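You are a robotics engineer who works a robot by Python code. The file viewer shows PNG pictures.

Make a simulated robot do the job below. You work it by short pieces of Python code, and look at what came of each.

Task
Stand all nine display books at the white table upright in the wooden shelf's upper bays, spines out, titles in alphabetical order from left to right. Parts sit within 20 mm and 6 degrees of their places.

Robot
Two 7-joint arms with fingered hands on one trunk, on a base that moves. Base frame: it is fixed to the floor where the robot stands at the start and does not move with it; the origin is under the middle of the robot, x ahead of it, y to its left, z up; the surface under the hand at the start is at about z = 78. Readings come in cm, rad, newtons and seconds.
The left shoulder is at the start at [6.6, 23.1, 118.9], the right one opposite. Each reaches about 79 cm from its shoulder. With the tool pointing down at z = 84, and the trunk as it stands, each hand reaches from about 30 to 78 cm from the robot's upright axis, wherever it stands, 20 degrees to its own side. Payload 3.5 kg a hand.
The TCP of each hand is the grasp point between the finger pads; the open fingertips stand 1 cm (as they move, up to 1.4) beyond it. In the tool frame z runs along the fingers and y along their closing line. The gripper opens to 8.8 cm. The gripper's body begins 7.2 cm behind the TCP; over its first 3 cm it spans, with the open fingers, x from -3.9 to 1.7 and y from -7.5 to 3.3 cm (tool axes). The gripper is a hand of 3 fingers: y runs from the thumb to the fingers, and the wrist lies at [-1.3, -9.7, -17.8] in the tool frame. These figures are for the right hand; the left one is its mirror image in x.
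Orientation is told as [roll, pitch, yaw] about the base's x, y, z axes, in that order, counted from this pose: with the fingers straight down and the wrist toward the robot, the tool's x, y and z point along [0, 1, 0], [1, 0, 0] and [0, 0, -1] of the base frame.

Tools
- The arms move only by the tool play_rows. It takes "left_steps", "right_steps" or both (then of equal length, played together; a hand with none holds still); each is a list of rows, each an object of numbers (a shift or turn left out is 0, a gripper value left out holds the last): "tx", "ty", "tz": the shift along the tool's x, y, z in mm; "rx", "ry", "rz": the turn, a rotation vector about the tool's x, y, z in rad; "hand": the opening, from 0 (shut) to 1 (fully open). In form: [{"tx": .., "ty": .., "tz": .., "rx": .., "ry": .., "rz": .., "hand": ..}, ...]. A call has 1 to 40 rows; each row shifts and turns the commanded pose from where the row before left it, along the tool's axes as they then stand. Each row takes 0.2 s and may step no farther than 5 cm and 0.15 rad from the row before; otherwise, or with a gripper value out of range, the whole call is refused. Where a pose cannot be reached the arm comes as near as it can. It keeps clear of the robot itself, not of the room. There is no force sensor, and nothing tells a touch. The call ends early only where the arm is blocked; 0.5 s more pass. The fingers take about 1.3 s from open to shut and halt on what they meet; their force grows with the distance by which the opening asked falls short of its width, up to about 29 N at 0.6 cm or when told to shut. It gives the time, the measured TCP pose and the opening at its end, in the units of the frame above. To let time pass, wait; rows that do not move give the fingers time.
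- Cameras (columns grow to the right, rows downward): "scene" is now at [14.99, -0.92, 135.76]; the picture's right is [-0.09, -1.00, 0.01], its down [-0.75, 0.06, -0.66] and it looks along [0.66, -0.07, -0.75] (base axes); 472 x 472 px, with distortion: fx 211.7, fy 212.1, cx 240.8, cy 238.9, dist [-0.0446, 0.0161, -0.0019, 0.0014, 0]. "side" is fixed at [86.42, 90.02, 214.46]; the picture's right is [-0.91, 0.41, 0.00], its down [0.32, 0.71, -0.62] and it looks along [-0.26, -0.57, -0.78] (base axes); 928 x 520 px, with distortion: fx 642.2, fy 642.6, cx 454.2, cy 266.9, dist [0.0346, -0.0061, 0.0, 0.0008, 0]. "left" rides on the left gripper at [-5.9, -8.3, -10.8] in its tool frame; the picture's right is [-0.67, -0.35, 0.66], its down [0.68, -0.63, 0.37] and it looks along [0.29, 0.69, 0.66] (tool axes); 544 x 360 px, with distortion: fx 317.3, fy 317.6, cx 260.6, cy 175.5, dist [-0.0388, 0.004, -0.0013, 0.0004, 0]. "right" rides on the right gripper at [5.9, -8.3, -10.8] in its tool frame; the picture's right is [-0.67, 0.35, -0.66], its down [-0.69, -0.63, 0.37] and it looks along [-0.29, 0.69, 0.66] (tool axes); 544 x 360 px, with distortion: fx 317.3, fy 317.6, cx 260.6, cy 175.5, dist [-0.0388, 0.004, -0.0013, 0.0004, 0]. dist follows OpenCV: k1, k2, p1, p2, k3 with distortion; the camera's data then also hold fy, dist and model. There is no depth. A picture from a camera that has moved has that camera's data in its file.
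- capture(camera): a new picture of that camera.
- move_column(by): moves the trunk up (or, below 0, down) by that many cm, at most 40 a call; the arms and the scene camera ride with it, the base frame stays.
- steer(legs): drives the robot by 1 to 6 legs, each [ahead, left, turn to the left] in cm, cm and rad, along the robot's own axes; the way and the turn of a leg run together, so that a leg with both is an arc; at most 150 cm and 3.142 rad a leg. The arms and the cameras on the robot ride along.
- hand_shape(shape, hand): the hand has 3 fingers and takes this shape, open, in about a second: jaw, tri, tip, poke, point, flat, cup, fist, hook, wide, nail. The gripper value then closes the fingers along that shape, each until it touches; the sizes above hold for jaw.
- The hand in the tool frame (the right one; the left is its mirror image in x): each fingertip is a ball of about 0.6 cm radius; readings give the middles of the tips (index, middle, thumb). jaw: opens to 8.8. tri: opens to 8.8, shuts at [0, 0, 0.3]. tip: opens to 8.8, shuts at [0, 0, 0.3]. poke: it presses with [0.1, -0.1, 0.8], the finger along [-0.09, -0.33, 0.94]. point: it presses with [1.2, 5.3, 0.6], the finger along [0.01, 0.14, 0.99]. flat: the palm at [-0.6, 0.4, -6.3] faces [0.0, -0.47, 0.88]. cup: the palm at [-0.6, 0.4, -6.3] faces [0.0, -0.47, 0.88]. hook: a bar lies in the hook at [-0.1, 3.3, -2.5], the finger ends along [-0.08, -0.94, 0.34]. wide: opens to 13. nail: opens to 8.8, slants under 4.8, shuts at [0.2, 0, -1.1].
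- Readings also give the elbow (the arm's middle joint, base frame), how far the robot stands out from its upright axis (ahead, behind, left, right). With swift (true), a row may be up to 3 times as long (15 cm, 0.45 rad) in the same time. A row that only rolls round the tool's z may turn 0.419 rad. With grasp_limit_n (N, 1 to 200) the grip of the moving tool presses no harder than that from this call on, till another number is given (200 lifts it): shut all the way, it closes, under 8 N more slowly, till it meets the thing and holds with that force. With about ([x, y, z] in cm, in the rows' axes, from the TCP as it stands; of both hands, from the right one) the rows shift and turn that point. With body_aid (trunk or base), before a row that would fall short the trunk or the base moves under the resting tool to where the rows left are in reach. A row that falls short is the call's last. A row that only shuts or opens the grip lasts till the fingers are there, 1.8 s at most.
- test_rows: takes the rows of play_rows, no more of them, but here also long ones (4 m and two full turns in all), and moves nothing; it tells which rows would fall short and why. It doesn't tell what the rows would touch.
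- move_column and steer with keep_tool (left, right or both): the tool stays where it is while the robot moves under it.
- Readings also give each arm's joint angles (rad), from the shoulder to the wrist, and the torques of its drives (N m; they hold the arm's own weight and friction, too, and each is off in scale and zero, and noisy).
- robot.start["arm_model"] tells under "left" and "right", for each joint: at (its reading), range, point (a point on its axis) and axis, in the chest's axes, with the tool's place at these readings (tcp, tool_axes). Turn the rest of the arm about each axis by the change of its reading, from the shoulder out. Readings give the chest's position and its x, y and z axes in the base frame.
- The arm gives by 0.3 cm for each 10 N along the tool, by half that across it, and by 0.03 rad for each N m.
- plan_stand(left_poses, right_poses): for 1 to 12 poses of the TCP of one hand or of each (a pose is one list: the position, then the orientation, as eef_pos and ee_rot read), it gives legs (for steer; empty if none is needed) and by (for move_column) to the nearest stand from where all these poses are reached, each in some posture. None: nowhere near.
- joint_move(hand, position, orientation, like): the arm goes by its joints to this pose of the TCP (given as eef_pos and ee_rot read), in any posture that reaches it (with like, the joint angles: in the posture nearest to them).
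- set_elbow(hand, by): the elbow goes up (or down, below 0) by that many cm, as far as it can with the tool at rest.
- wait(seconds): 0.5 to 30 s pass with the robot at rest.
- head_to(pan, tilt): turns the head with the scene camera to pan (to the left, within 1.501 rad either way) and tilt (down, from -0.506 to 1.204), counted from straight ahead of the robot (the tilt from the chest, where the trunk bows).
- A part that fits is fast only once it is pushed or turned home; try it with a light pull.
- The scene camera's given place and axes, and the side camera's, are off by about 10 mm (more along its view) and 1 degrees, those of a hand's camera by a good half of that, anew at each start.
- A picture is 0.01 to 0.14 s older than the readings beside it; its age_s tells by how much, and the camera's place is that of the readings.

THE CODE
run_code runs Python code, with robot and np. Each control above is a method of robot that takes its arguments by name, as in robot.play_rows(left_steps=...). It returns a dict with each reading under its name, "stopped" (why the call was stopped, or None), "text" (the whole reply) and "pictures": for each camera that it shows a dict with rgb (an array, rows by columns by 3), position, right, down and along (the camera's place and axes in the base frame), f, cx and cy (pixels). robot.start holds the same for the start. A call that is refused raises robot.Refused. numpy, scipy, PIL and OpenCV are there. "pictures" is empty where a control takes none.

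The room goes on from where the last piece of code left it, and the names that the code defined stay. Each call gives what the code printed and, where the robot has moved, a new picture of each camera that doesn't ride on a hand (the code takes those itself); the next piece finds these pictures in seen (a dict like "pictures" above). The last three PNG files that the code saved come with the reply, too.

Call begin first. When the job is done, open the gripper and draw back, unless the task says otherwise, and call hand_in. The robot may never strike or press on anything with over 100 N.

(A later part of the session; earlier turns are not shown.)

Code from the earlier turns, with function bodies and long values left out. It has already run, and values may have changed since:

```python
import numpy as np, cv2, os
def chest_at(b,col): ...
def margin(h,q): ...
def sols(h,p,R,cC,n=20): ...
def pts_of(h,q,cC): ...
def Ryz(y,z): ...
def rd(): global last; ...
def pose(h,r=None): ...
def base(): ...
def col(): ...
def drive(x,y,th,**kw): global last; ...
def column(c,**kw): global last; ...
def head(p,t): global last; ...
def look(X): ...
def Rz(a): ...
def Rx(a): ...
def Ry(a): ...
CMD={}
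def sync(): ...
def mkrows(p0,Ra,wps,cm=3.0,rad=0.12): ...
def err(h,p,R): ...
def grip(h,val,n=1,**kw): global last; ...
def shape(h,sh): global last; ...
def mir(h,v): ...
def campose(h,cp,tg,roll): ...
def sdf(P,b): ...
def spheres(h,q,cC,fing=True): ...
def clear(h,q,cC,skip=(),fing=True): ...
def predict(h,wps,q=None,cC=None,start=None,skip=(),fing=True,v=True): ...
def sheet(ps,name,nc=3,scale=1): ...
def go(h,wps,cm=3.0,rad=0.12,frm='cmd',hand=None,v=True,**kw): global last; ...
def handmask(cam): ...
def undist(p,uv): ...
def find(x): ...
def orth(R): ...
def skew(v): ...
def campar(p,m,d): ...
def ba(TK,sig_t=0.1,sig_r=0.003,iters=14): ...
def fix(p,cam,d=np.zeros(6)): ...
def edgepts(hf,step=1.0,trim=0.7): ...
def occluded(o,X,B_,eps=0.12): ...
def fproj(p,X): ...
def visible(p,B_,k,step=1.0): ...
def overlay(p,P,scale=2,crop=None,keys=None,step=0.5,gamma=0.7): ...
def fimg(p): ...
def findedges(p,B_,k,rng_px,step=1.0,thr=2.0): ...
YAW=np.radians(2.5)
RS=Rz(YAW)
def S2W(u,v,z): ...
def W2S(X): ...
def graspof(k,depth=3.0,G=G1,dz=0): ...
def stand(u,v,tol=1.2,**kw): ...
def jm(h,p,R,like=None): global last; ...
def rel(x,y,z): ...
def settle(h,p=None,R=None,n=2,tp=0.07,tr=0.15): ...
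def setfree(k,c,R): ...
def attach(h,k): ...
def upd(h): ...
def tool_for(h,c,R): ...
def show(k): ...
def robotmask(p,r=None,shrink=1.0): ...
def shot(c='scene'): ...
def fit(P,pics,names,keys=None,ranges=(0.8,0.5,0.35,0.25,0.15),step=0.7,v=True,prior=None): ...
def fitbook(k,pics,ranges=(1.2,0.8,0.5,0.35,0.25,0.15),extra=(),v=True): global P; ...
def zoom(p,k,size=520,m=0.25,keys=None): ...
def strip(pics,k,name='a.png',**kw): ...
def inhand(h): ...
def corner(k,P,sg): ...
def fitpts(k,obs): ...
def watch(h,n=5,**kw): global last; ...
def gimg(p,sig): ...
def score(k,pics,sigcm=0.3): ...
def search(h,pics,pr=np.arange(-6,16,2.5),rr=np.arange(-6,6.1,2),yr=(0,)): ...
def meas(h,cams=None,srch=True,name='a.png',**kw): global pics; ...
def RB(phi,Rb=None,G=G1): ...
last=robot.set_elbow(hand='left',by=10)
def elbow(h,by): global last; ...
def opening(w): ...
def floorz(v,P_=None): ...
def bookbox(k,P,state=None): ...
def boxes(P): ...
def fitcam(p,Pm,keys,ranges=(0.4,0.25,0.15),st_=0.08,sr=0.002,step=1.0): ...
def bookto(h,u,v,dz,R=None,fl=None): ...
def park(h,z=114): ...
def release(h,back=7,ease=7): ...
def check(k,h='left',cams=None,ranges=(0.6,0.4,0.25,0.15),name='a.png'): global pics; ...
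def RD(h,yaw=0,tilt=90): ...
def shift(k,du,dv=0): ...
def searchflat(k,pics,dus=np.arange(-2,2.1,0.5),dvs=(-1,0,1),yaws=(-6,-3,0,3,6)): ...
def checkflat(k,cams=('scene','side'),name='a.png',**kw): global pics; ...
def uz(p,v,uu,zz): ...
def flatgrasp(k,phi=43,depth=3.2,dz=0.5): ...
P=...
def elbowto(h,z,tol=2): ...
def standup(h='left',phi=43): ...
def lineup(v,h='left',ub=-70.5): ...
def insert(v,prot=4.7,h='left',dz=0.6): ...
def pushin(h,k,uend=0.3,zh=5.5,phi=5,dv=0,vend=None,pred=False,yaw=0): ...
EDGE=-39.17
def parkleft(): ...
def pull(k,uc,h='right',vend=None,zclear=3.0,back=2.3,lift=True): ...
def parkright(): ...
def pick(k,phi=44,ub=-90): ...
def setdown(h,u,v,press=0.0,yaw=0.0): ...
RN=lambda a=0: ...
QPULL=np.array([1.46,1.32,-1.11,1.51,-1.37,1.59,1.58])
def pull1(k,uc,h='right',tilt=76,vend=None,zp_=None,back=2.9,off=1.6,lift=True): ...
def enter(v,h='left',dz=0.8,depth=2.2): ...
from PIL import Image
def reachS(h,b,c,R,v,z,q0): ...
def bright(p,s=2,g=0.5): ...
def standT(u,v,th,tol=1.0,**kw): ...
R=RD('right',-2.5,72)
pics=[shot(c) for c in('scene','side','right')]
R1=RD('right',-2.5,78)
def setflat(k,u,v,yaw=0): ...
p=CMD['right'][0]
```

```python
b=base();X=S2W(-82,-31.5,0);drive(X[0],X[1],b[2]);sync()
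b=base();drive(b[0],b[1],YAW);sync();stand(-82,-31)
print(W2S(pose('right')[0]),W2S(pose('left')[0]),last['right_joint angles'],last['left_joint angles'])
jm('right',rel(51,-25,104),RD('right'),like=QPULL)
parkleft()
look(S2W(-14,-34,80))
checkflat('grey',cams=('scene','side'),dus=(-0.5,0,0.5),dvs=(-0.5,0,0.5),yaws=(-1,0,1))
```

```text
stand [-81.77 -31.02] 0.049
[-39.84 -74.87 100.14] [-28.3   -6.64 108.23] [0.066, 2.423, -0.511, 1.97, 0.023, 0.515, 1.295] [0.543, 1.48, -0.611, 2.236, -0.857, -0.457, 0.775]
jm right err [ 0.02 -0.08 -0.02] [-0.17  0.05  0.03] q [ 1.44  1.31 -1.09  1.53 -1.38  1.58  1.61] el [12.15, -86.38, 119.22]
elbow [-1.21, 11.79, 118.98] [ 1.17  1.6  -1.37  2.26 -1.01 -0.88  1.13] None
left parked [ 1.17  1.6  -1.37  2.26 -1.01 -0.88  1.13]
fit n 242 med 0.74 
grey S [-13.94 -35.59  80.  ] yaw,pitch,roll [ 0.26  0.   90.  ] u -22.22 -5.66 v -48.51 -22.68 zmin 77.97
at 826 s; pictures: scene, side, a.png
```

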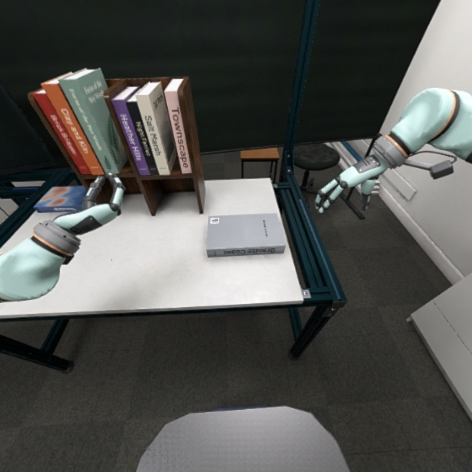

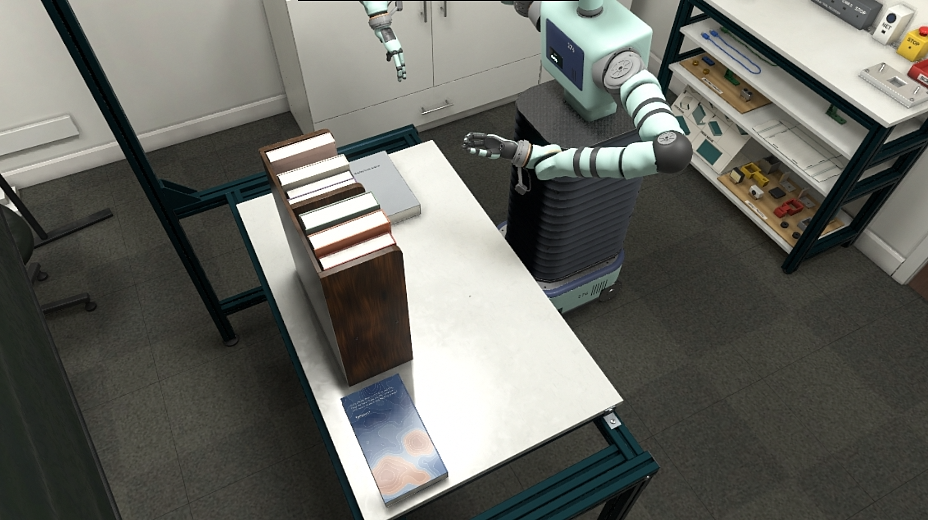

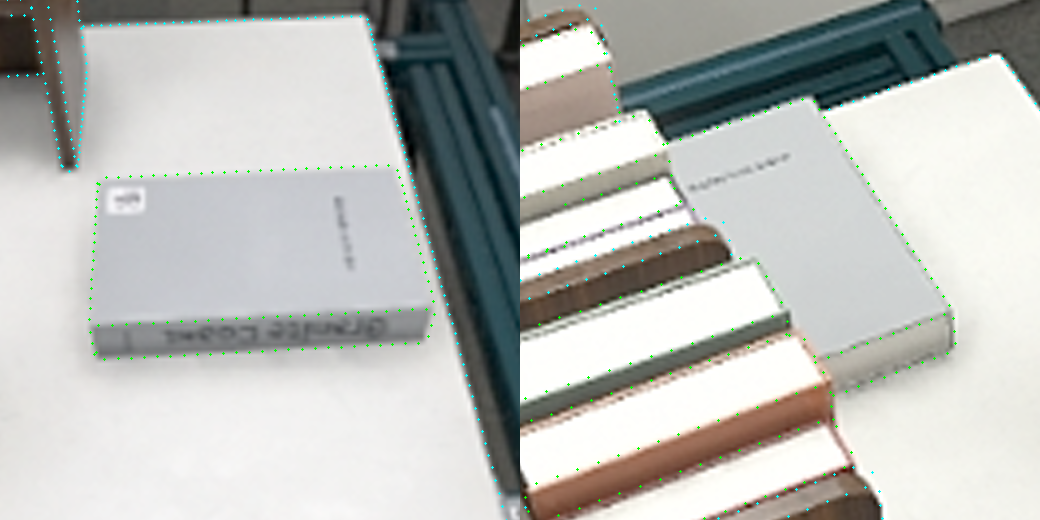

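```python
stand(-66.5,-24)
predict('right',[(S2W(-4.2,-35.6,90),RD('right',-2.5,76)),(S2W(-2.8,-35.6,80.1),RD('right',-2.5,76)),(S2W(-18,-33,80.1),RD('right',-2.5,76))],fing=False,skip=('books',))
pull1('grey',-28,vend=-33.5,zp_=80.1,off=1.3)
stand(-78,-30.5)
go('right',(rel(53,-20,100),RD('right')),v=False)
look(S2W(-28,-33,80))
checkflat('grey',dus=(-1,-0.5,0,0.5,1),dvs=(-1,0,1),yaws=(-2,0,2))
```

```text
stand [-66.17 -24.33] 0.042
  -> [ 61.45 -41.85  90.  ] e 0.0 marg 1.03 q6 1.07 (14.4, 'palm', 'shelf') [ 1.34  0.79 -1.16  1.19 -1.58  1.07  1.74]
  -> [ 62.85 -41.79  80.1 ] e 0.01 marg 0.84 q6 1.0 (7.5, 'palm', 'table') [ 1.23  0.59 -1.15  0.87 -1.52  1.    1.49]
  -> [ 47.55 -39.86  80.1 ] e 0.02 marg 0.65 q6 0.72 (7.5, 'palm', 'table') [ 1.1   0.92 -1.3   1.76 -1.98  0.72  2.36]
right settled S [ -2.79 -35.5   84.99] err [ 0.03  0.09 -0.03] [ 0.   -0.15  0.04] q [ 1.3   0.71 -1.15  1.06 -1.56  1.05  1.63]
right at [ 47.08 -40.27  79.98] err [-0.01  0.11 -0.12] [ 0.06 -0.21  0.18] gap 8.24 q [ 1.07  0.95 -1.24  1.82 -2.02  0.77  2.36] col 22.1
stand [-78.2  -30.23] 0.041
fit n 335 med 0.89 
grey S [-27.94 -33.74  80.  ] yaw,pitch,roll [ 1.13  0.   90.  ] u -36.41 -19.46 v -46.78 -20.7 zmin 77.97
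at 845 s; pictures: scene, side, a.png
```

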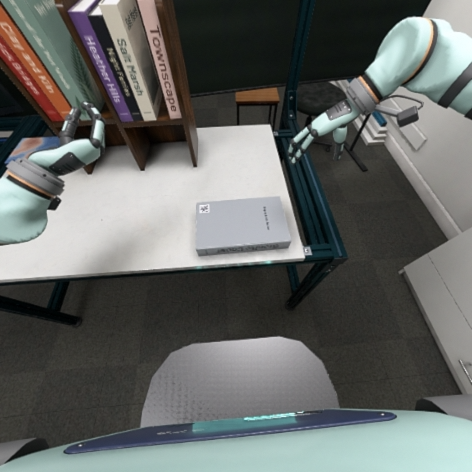

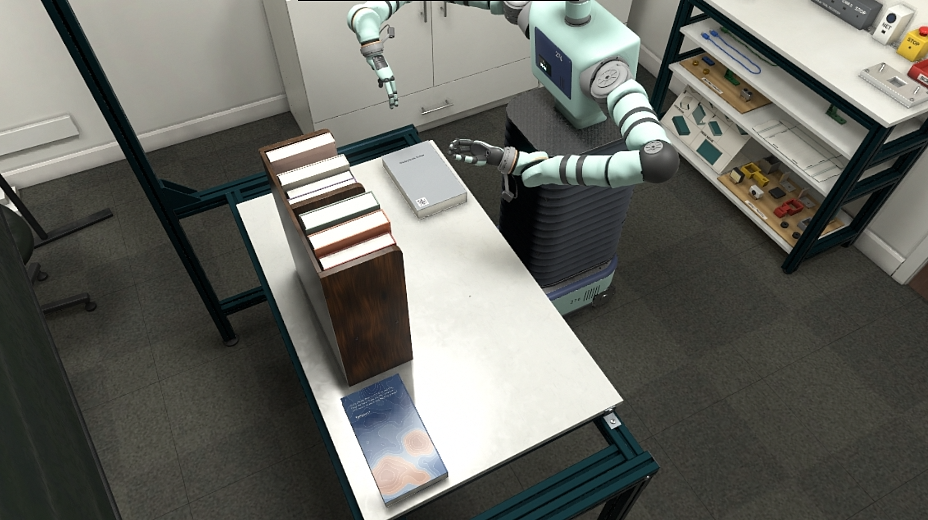

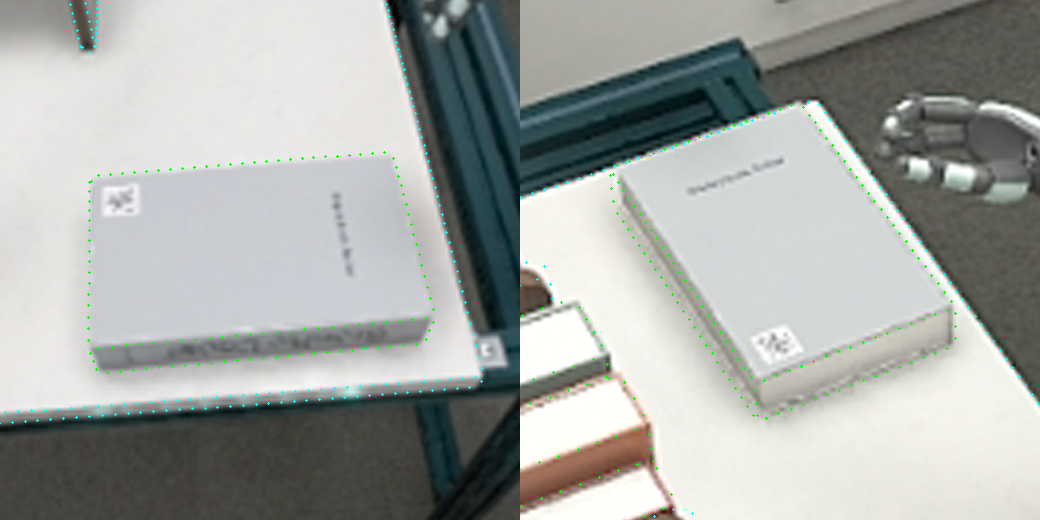

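```python
go('right',(S2W(-22,-40,97),RD('right',-2.5)),cm=3,v=False)
pics=[shot(c) for c in('scene','side','right')]
Pk=dict(P)
P=fit(P,pics,['grey.'+n for n in('x','y','yaw','W','T','H')],keys=['grey'],ranges=(0.7,0.5,0.35,0.25,0.15),v=2);show('grey');strip(pics,'grey','a.png')
for i in range(3):
    Q=fit(P,[pics[i]],['grey.'+n for n in('x','y','yaw','W','H')],keys=['grey'],ranges=(0.5,0.35,0.25,0.15),v=2)
```

```text
fit n 425 med 0.5 grey.x=37.46(±0.01) grey.y=-41.00(±0.01) grey.yaw=3.45(±0.06) grey.W=15.93(±0.02) grey.T=4.24(±0.02) grey.H=25.42(±0.02)
grey S [-28.13 -33.7   80.09] yaw,pitch,roll [ 0.95  0.   90.  ] u -36.3 -19.95 v -46.54 -20.86 zmin 77.97
fit n 157 med 0.27 grey.x=37.43(±0.02) grey.y=-40.99(±0.02) grey.yaw=3.53(±0.11) grey.W=15.90(±0.03) grey.H=25.46(±0.04)
fit n 183 med 0.91 grey.x=37.38(±0.02) grey.y=-41.12(±0.03) grey.yaw=3.26(±0.11) grey.W=15.79(±0.03) grey.H=25.57(±0.05)
fit n 84 med 0.18 grey.x=37.47(±0.01) grey.y=-41.00(±0.01) grey.yaw=3.44(±0.09) grey.W=15.95(±0.02) grey.H=25.39(±0.03)
at 849 s; pictures: scene, side, a.png
```

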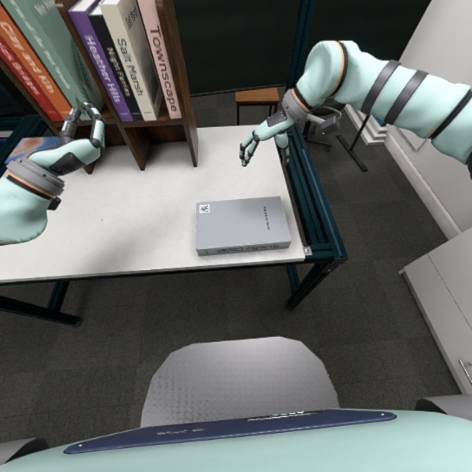

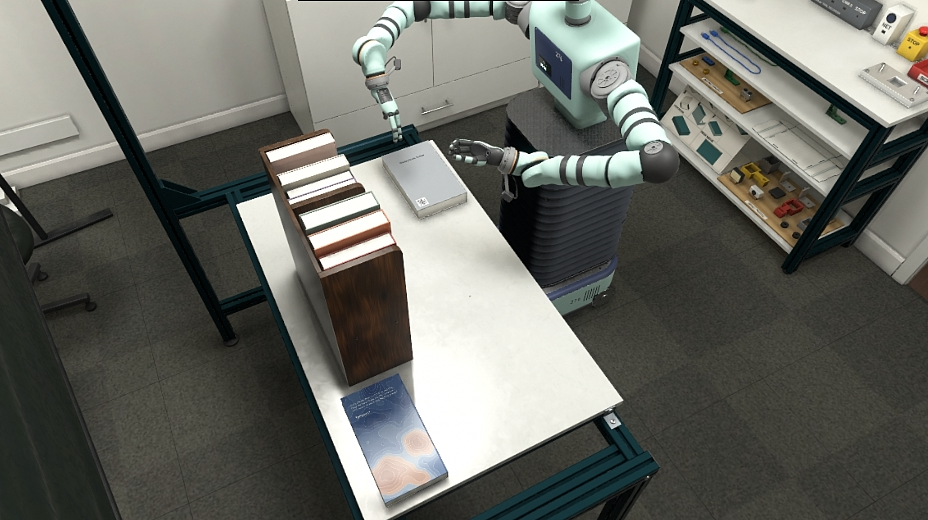

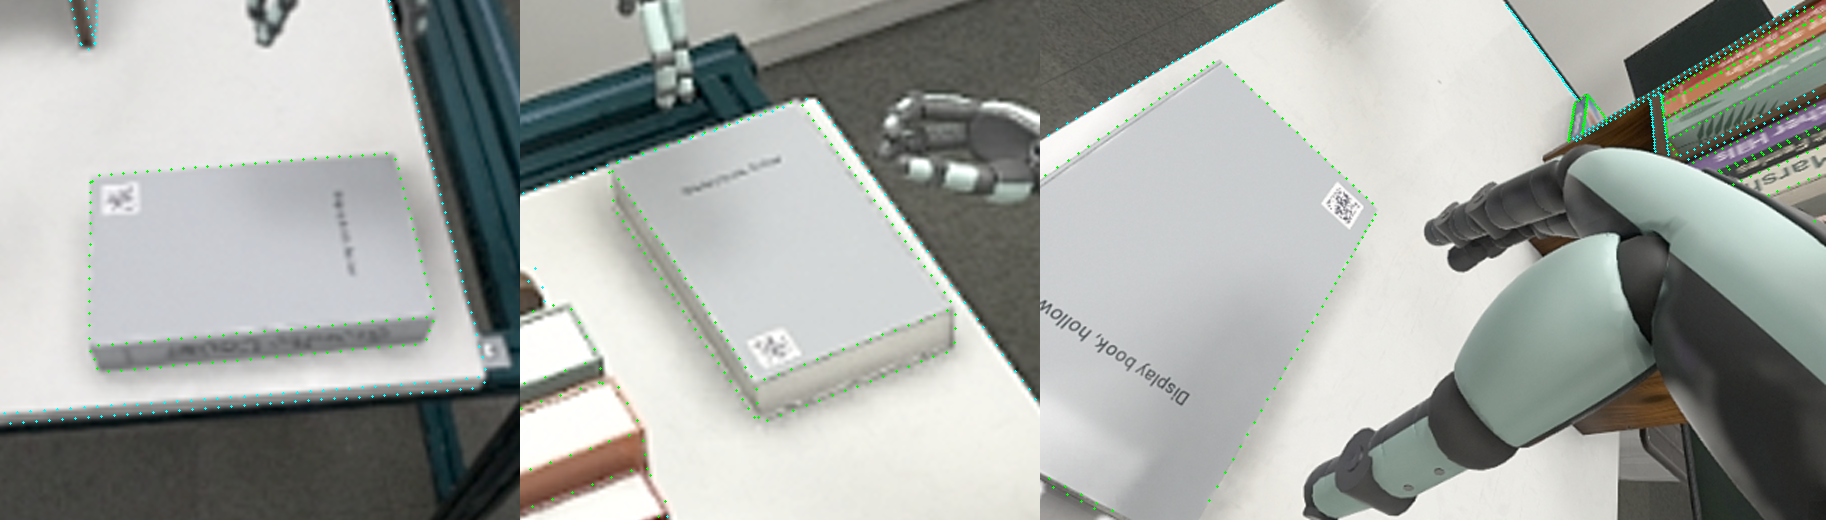

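```python
pull('grey',EDGE-5.2+P['grey.W']/2)
parkright()
look(S2W(-38,-33,80))
checkflat('grey',dus=(-0.5,0,0.5),dvs=(-0.5,0,0.5),yaws=(-1.5,0,1.5))
```

```text
right settled S [-17.87 -33.8   85.13] err [-0.01 -0.09 -0.09] [-0.11 -0.    0.04] q [ 1.4   0.5  -1.2   0.88 -1.54  1.25  1.7 ]
right at [ 37.98 -41.19  79.72] err [-0.25 -0.22 -0.  ] [ 0.34 -0.23  0.01] gap 8.08 q [ 1.2   0.7  -1.25  1.45 -1.71  0.96  2.13] col 22.1
right parked [ 1.41  1.34 -1.05  1.57 -1.39  1.58  1.62]
fit n 316 med 0.62 
grey S [-36.76 -33.64  80.09] yaw,pitch,roll [ 0.27  0.   90.  ] u -44.78 -28.73 v -46.39 -20.9 zmin 77.97
at 865 s; pictures: scene, side, a.png
```

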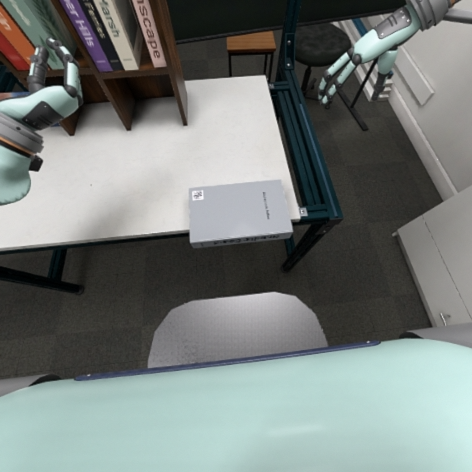

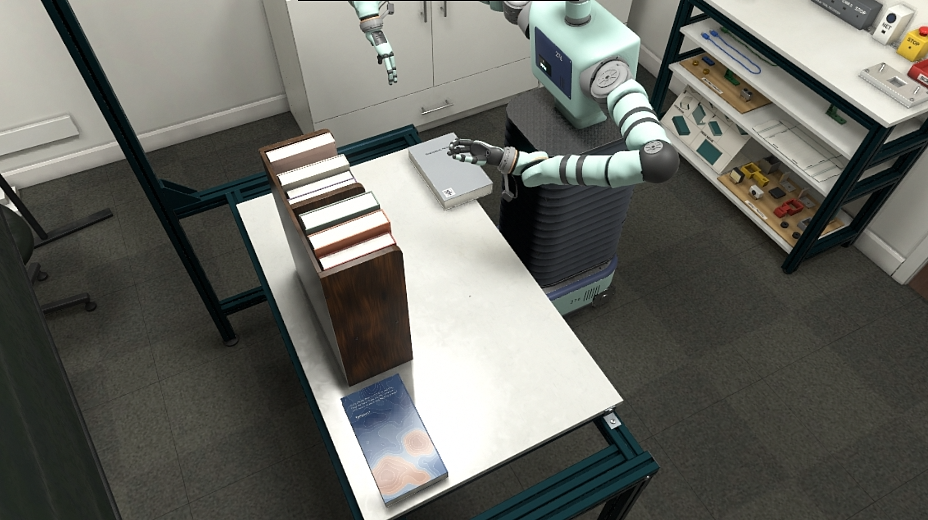

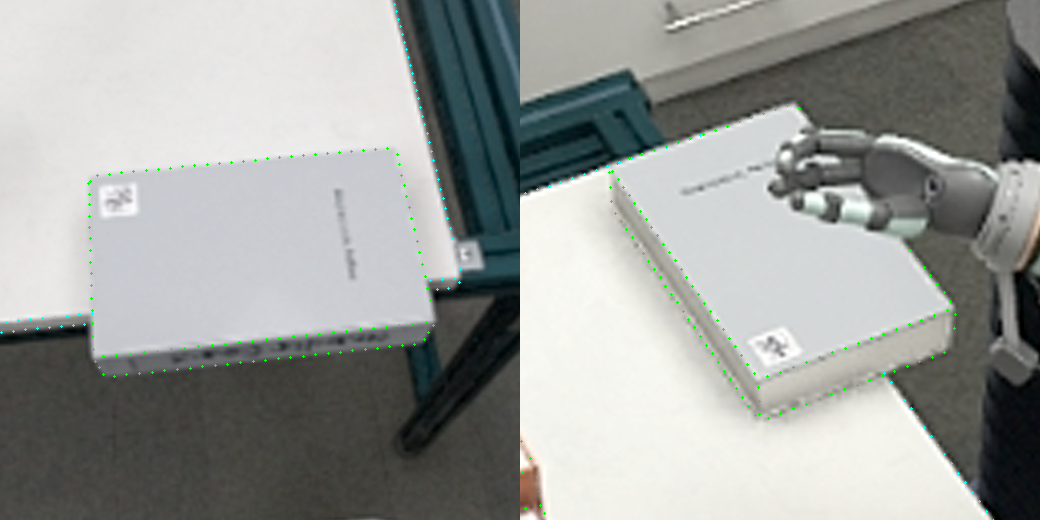

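```python
pick('grey',39)
```

```text
stand [-89.73 -33.32] 0.042
depth 3.2
left settled S [-47.93 -34.15  80.14] err [0.09 0.02 0.05] [ 0.33  0.21 -0.19] q [ 1.38  0.6  -2.    2.08  0.17 -1.29 -0.88]
fit n 397 med 0.65 
grey S [-36.69 -33.64  80.09] yaw,pitch,roll [ 0.04  0.   90.  ] u -44.67 -28.71 v -46.36 -20.93 zmin 77.97
left settled S [-41.5  -34.16  79.97] err [-0.04 -0.01  0.03] [-0.05 -0.15 -0.18] q [ 1.46  0.61 -2.    1.9   0.12 -1.03 -0.9 ]
left gap 3.78 [-0.54  2.31  0.31  0.92  2.28  0.29 -0.02 -2.71  0.16] None
880.9 3.71 [-0.54  2.31  0.31  0.92  2.28  0.29 -0.02 -2.71  0.16] [-0.54 -0.32 -0.07]
881.2 3.71 [-0.54  2.31  0.31  0.92  2.28  0.29 -0.02 -2.71  0.16] [-0.59 -0.32 -0.09]
left at [ 24.1  -42.12  81.94] err [-0.06 -0.09 -0.  ] [-0.01 -0.16 -0.36] gap 3.51 q [ 1.52  0.63 -2.01  1.96  0.17 -1.05 -0.89] col 22.1
883.0 3.51 [-0.49  2.29  0.44  0.92  2.28  0.29 -0.11 -2.66  0.28] [-0.8  -0.52 -0.14]
fit n 317 med 0.58 
grey S [-36.71 -33.9   81.96] yaw,pitch,roll [-0.43  2.6  89.3 ] u -44.85 -28.57 v -46.69 -21.11 zmin 79.32
 in hand: centre [-3.29 -0.01  3.51] rot(book axes) deg [-1.59 38.73 -2.49] gap 3.51 [-0.49  2.29  0.44  0.92  2.28  0.29 -0.11 -2.66  0.28]
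at 883 s; pictures: scene, side, b.png, a.png
```

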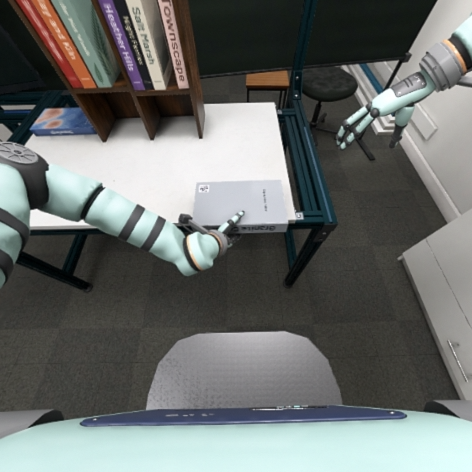

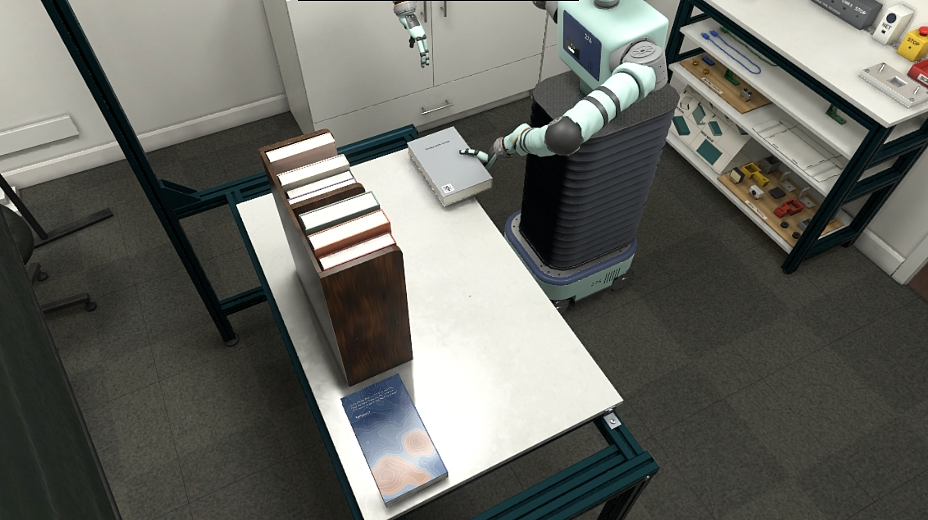

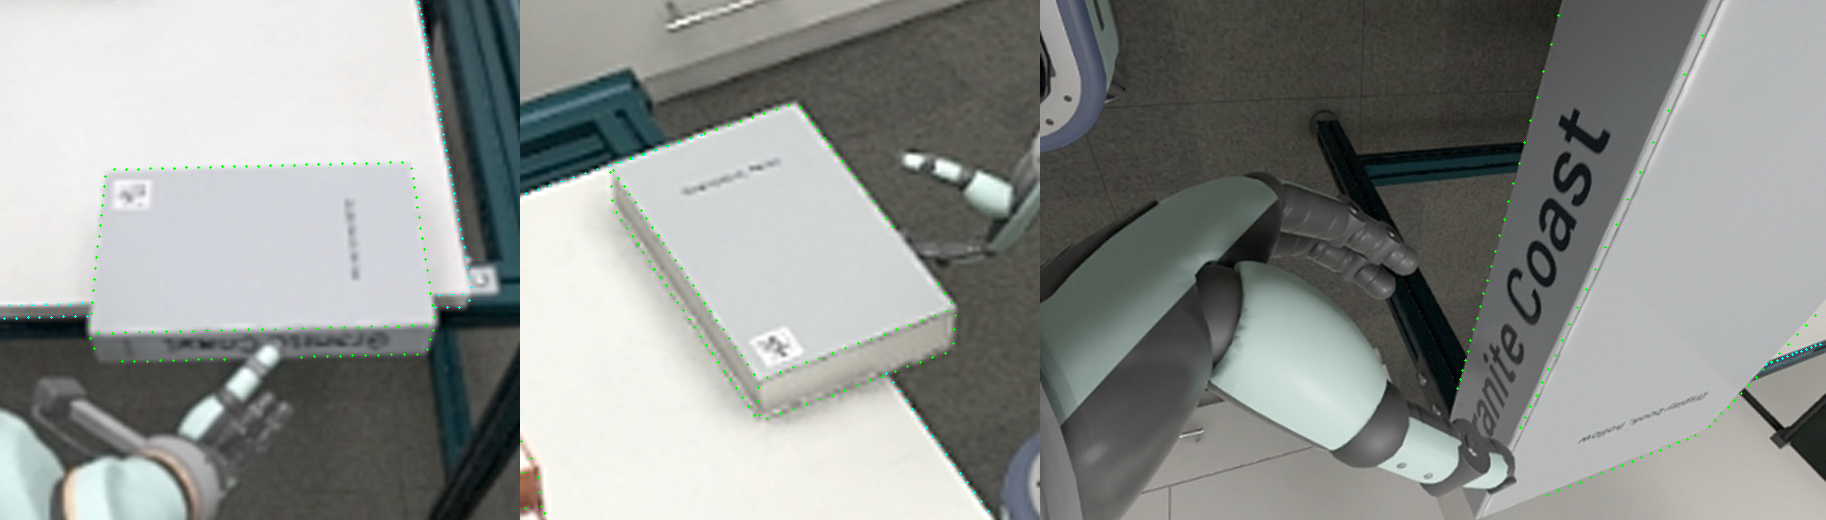

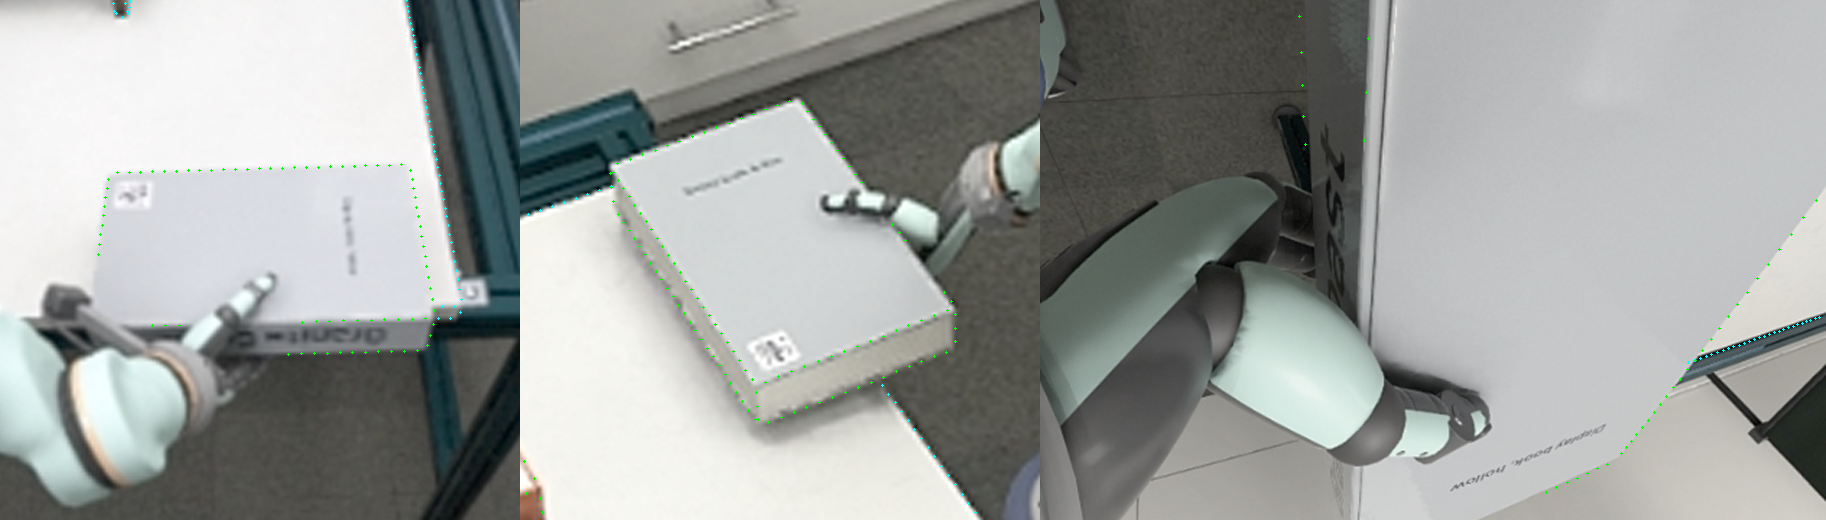

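```python
standup(phi=39)
look(pose('left')[0])
meas('left',pr=np.arange(0,9,2),rr=(-2,0,2),yr=(0,2,4))
```

```text
left at [ 28.15 -41.62  99.05] err [-0.01  0.23  0.05] [ 0.21 -0.17 -0.17] gap 3.44 q [ 1.25  0.91 -1.49  2.05 -0.53 -0.68 -0.39] col 22.1
elbow [8.58, -4.26, 114.22] [ 1.55  0.89 -1.84  2.05 -0.57 -0.91 -0.02] None
left at [ 32.95 -41.75 110.08] err [-0.2  -0.11  0.08] [ 0.23 -0.08 -0.28] gap 3.44 q [ 1.29  0.74 -1.4   1.82 -0.94 -1.1   0.67] col 22.1
elbow [10.52, -7.9, 112.98] [ 1.54  0.75 -1.71  1.83 -0.73 -1.38  0.86] None
fit n 271 med 0.36 
grey S [-27.75 -34.36 109.05] yaw,pitch,roll [-2.23  4.18 -1.2 ] u -36.71 -18.8 v -37.02 -31.7 zmin 95.75
 in hand: centre [-3.89  0.09  3.16] rot(book axes) deg [-1.97 43.28 -1.38] gap 3.44 [-0.49  2.29  0.44  0.92  2.28  0.29  0.04 -2.64  0.24]
at 897 s; pictures: scene, side, a.png
```

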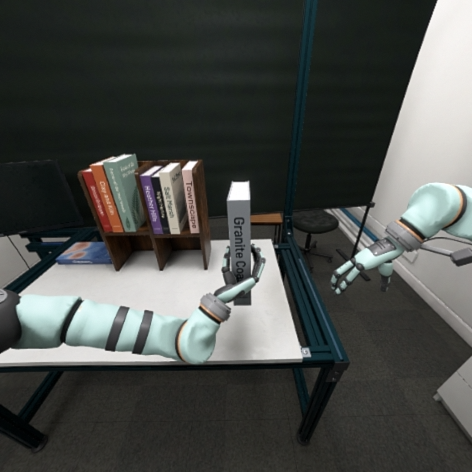

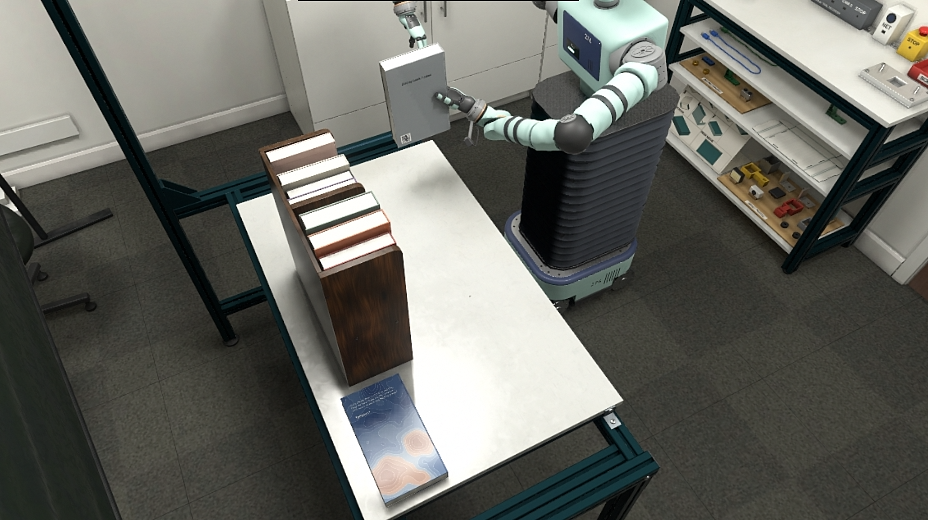

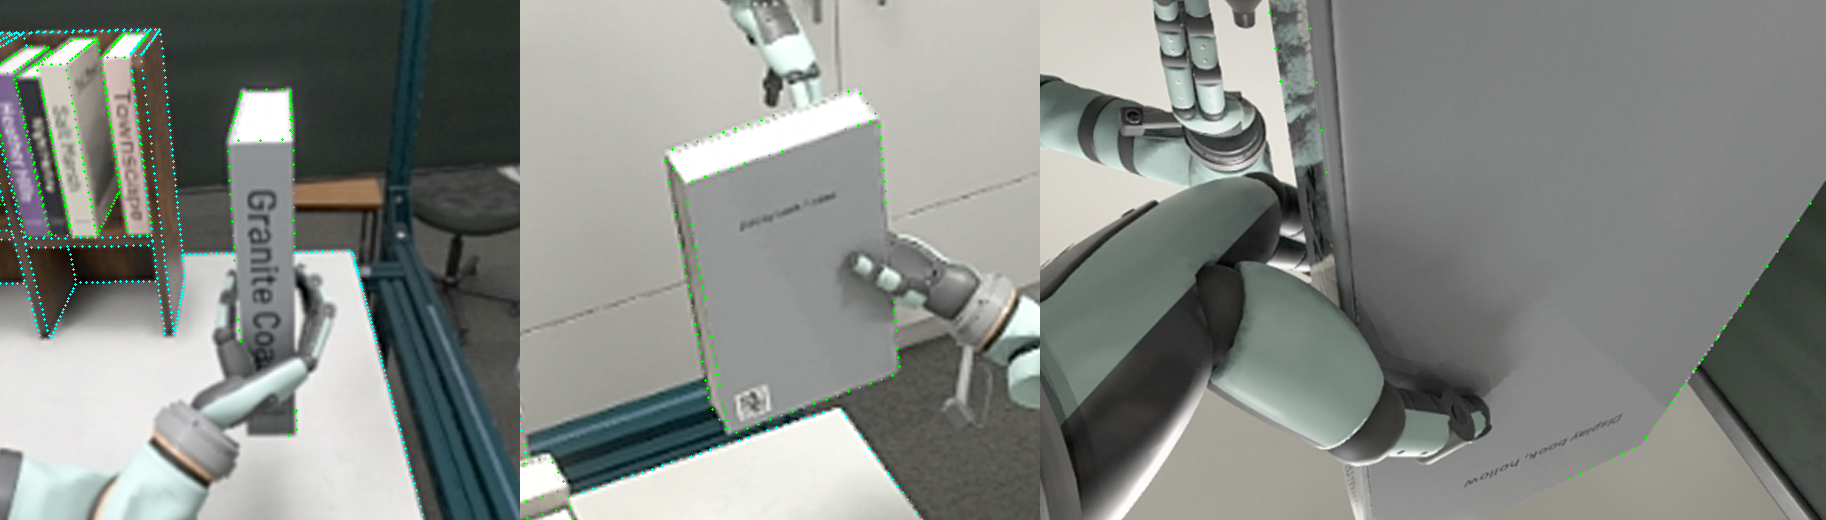

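```python
lineup(3.15)
Q=fit(P,pics[:2],['green.x','green.y','green.yaw'],keys=['green'],ranges=(0.4,0.25,0.15),v=2)
P.update({k:Q[k] for k in('green.x','green.y','green.yaw')});show('green')
c,R_,hf=bookbox('green',P);print('green right face front/back',[W2S(c+R_@(hf*np.array([d,-1,0])))[1].round(2) for d in(-1,1)])
a=pics[0]['rgb'];u0,v0=fproj(pics[0],S2W(0,3,110)[None])[0].astype(int)
Image.fromarray(a[v0-70:v0+70,u0-50:u0+50]).resize((800,1120),Image.BICUBIC).save('b.png')
```

```text
stand [-71.44   1.21] 0.046
grey S [-13.69   3.23 111.96] yaw,pitch,roll [-0.01 -0.02 -0.03] u -21.66 -5.71 v 1.1 5.36 zmin 99.24
left settled S [-14.61   2.94 111.5 ] err [ 0.13 -0.1  -0.04] [ 0.08  0.1  -0.18] q [ 1.52  0.81 -1.7   1.87 -0.78 -1.4   0.82]
fit n 241 med 0.33 
grey S [ -9.77   3.03 110.82] yaw,pitch,roll [ 0.68 -0.01  0.  ] u -17.76 -1.77 v 0.82 5.25 zmin 98.1
 in hand: centre [-3.77  0.08  3.06] rot(book axes) deg [-1.72 43.19 -0.53] gap 3.44 [-0.49  2.29  0.44  0.9   2.31  0.42  0.04 -2.64  0.24]
fit n 141 med 0.21 green.x=71.41(±0.03) green.y=2.05(±0.02) green.yaw=2.16(±0.15)
green S [  7.66   7.82 110.07] yaw,pitch,roll [-0.34  0.    0.  ] u 0.09 15.24 v 5.57 10.08 zmin 97.16
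green right face front/back [np.float64(5.65), np.float64(5.57)]
at 908 s; pictures: scene, side, a.png, b.png
```

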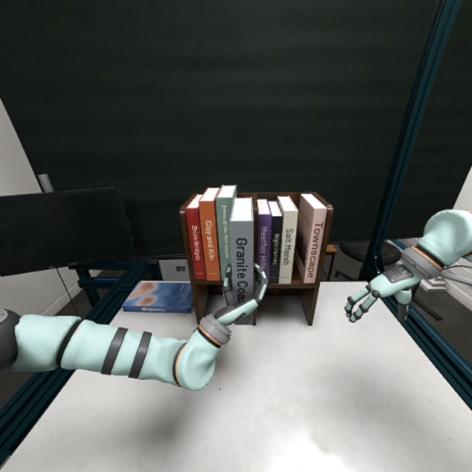

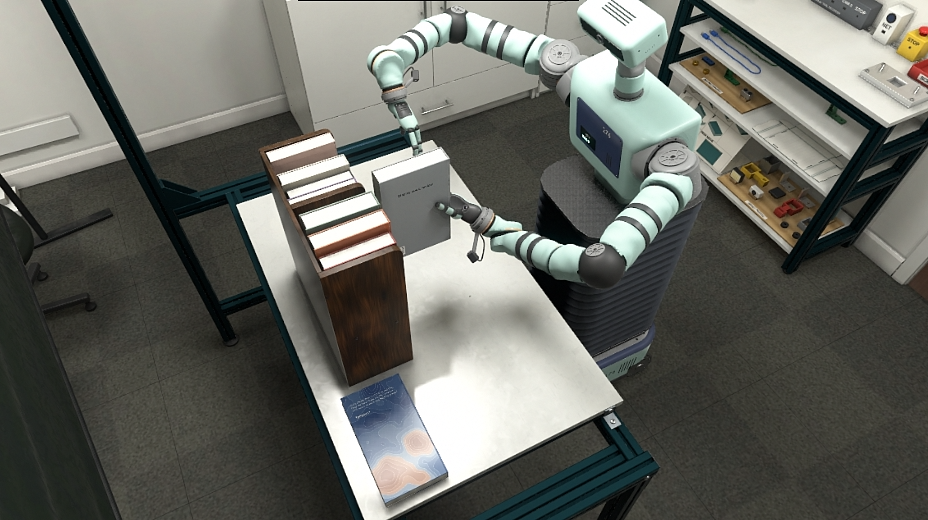

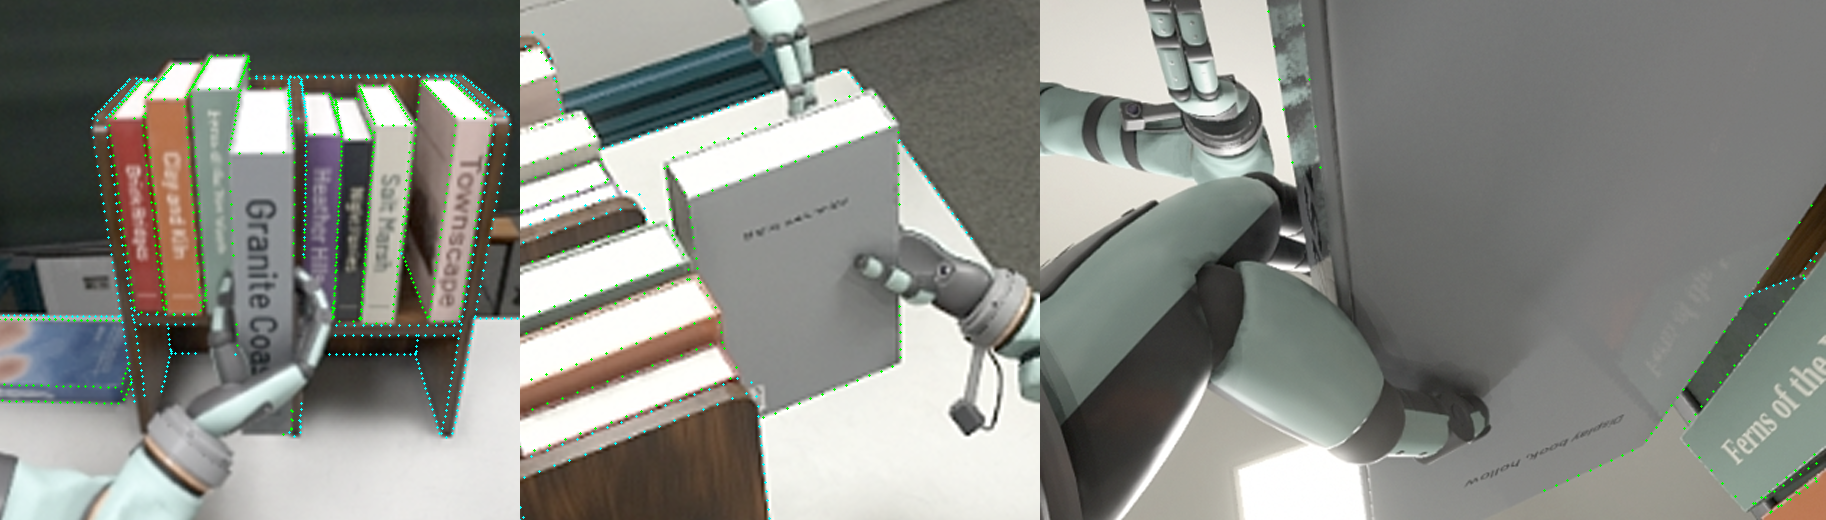

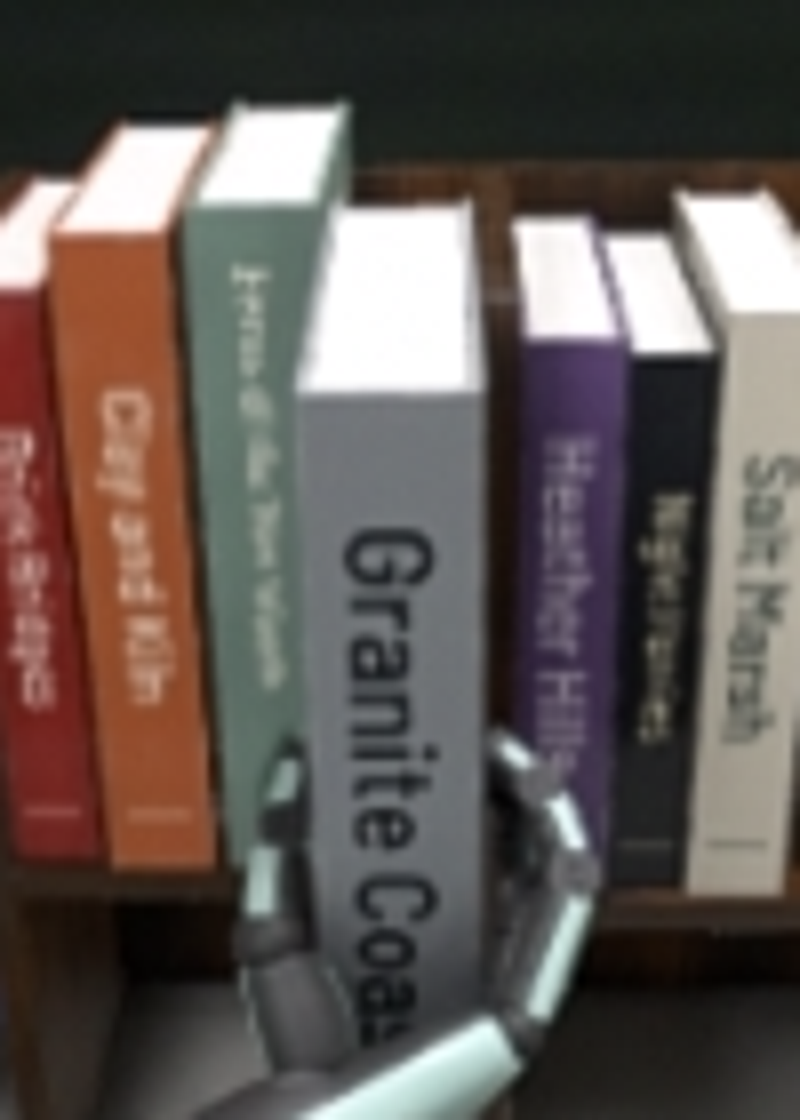

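```python
enter(3.2)
```

```text
left settled S [-13.95   3.01 111.13] err [-0.17 -0.18 -0.2 ] [-0.41  0.14 -0.06] q [ 1.53  0.81 -1.71  1.83 -0.8  -1.4   0.87]
fit n 238 med 0.34 
grey S [ -9.09   2.95 110.43] yaw,pitch,roll [-0.27  0.21 -0.34] u -17.12 -1.07 v 0.71 5.18 zmin 97.68
 in hand: centre [-3.83  0.16  3.07] rot(book axes) deg [-1.75 43.24 -0.76] gap 3.44 [-0.49  2.29  0.44  0.9   2.31  0.42  0.04 -2.64  0.24]
far edge offsets [-0.37 -0.22]
far edge offsets [ 0.1  -0.03]
left at [ 53.4   -3.25 111.45] err [0.07 0.09 0.09] [ 0.25 -0.28  0.  ] gap 3.44 q [ 1.54  0.79 -1.71  1.7  -0.85 -1.33  0.95] col 22.2
fit n 223 med 0.48 
grey S [ -5.81   3.21 110.74] yaw,pitch,roll [-0.39  0.32 -0.4 ] u -13.87 2.24 v 0.95 5.48 zmin 97.98
 in hand: centre [-3.77  0.23  2.95] rot(book axes) deg [-2.5  43.85 -0.9 ] gap 3.44 [-0.49  2.29  0.44  0.9   2.31  0.42  0.04 -2.64  0.24]
at 915 s; pictures: scene, side, a.png
```

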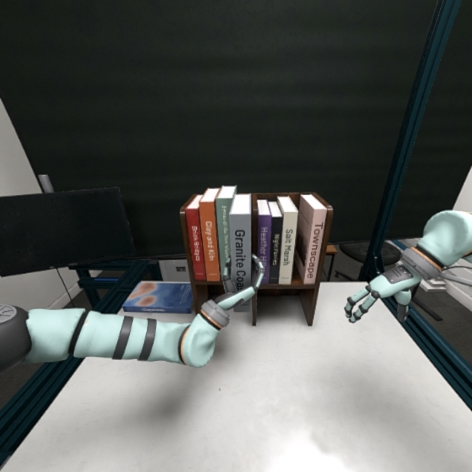

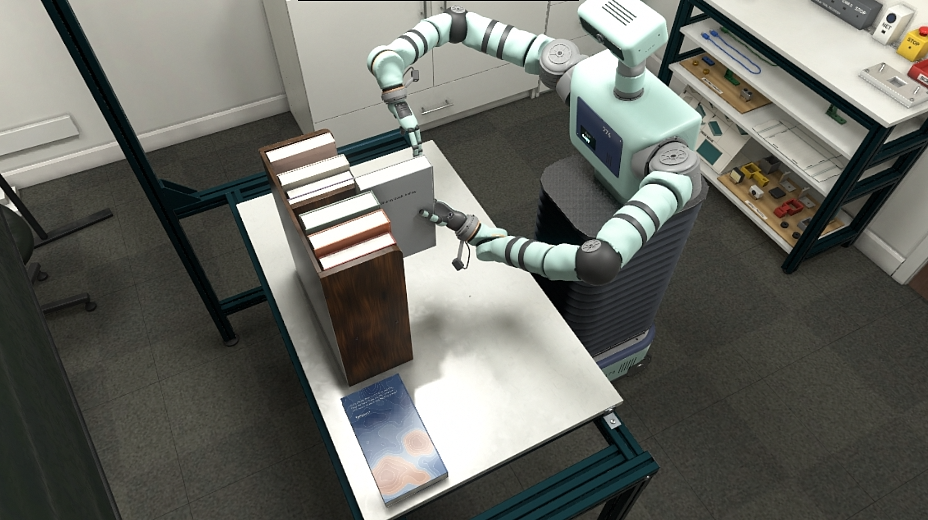

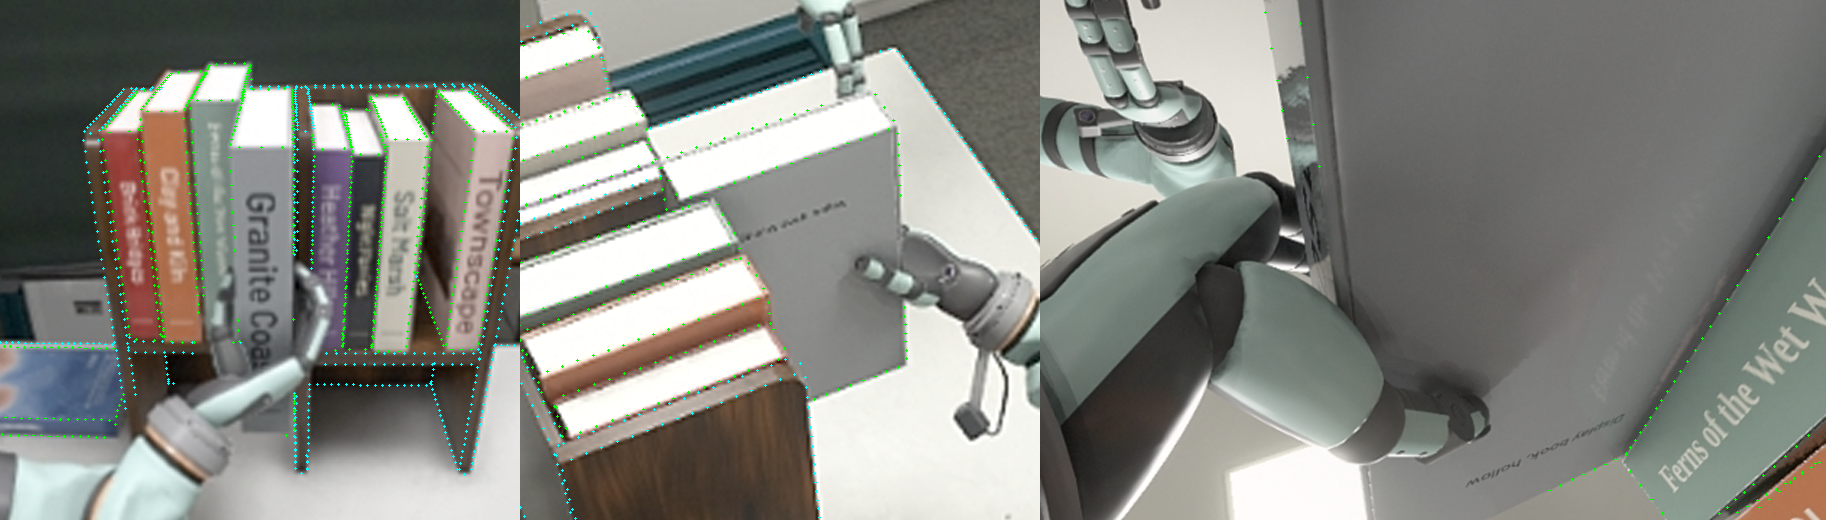

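```python
CMD['left']=pose('left')
u=P['grey.W']/2-4.8
go('left',bookto('left',-2,3.2,0.7),cm=0.6)
go('left',bookto('left',u,3.2,0.6),cm=0.6)
meas('left',srch=False)
```

```text
left at [ 57.12  -3.07 111.29] err [-0.09  0.06  0.04] [-0.28  0.14  0.24] gap 3.43 q [ 1.56  0.72 -1.71  1.52 -0.9  -1.29  1.06] col 22.2
left at [ 62.49  -2.84 110.99] err [ 0.12  0.07 -0.16] [-0.23  0.14  0.18] gap 3.43 q [ 1.58  0.61 -1.74  1.22 -0.98 -1.24  1.25] col 22.2
fit n 184 med 0.41 
grey S [  3.36   3.24 110.46] yaw,pitch,roll [-0.61 -0.08  0.12] u -4.65 11.37 v 1.01 5.48 zmin 97.73
 in hand: centre [-3.71  0.26  3.11] rot(book axes) deg [-2.48 43.6  -1.78] gap 3.43 [-0.49  2.29  0.44  0.9   2.31  0.42  0.04 -2.64  0.24]
at 921 s; pictures: scene, side, a.png
```

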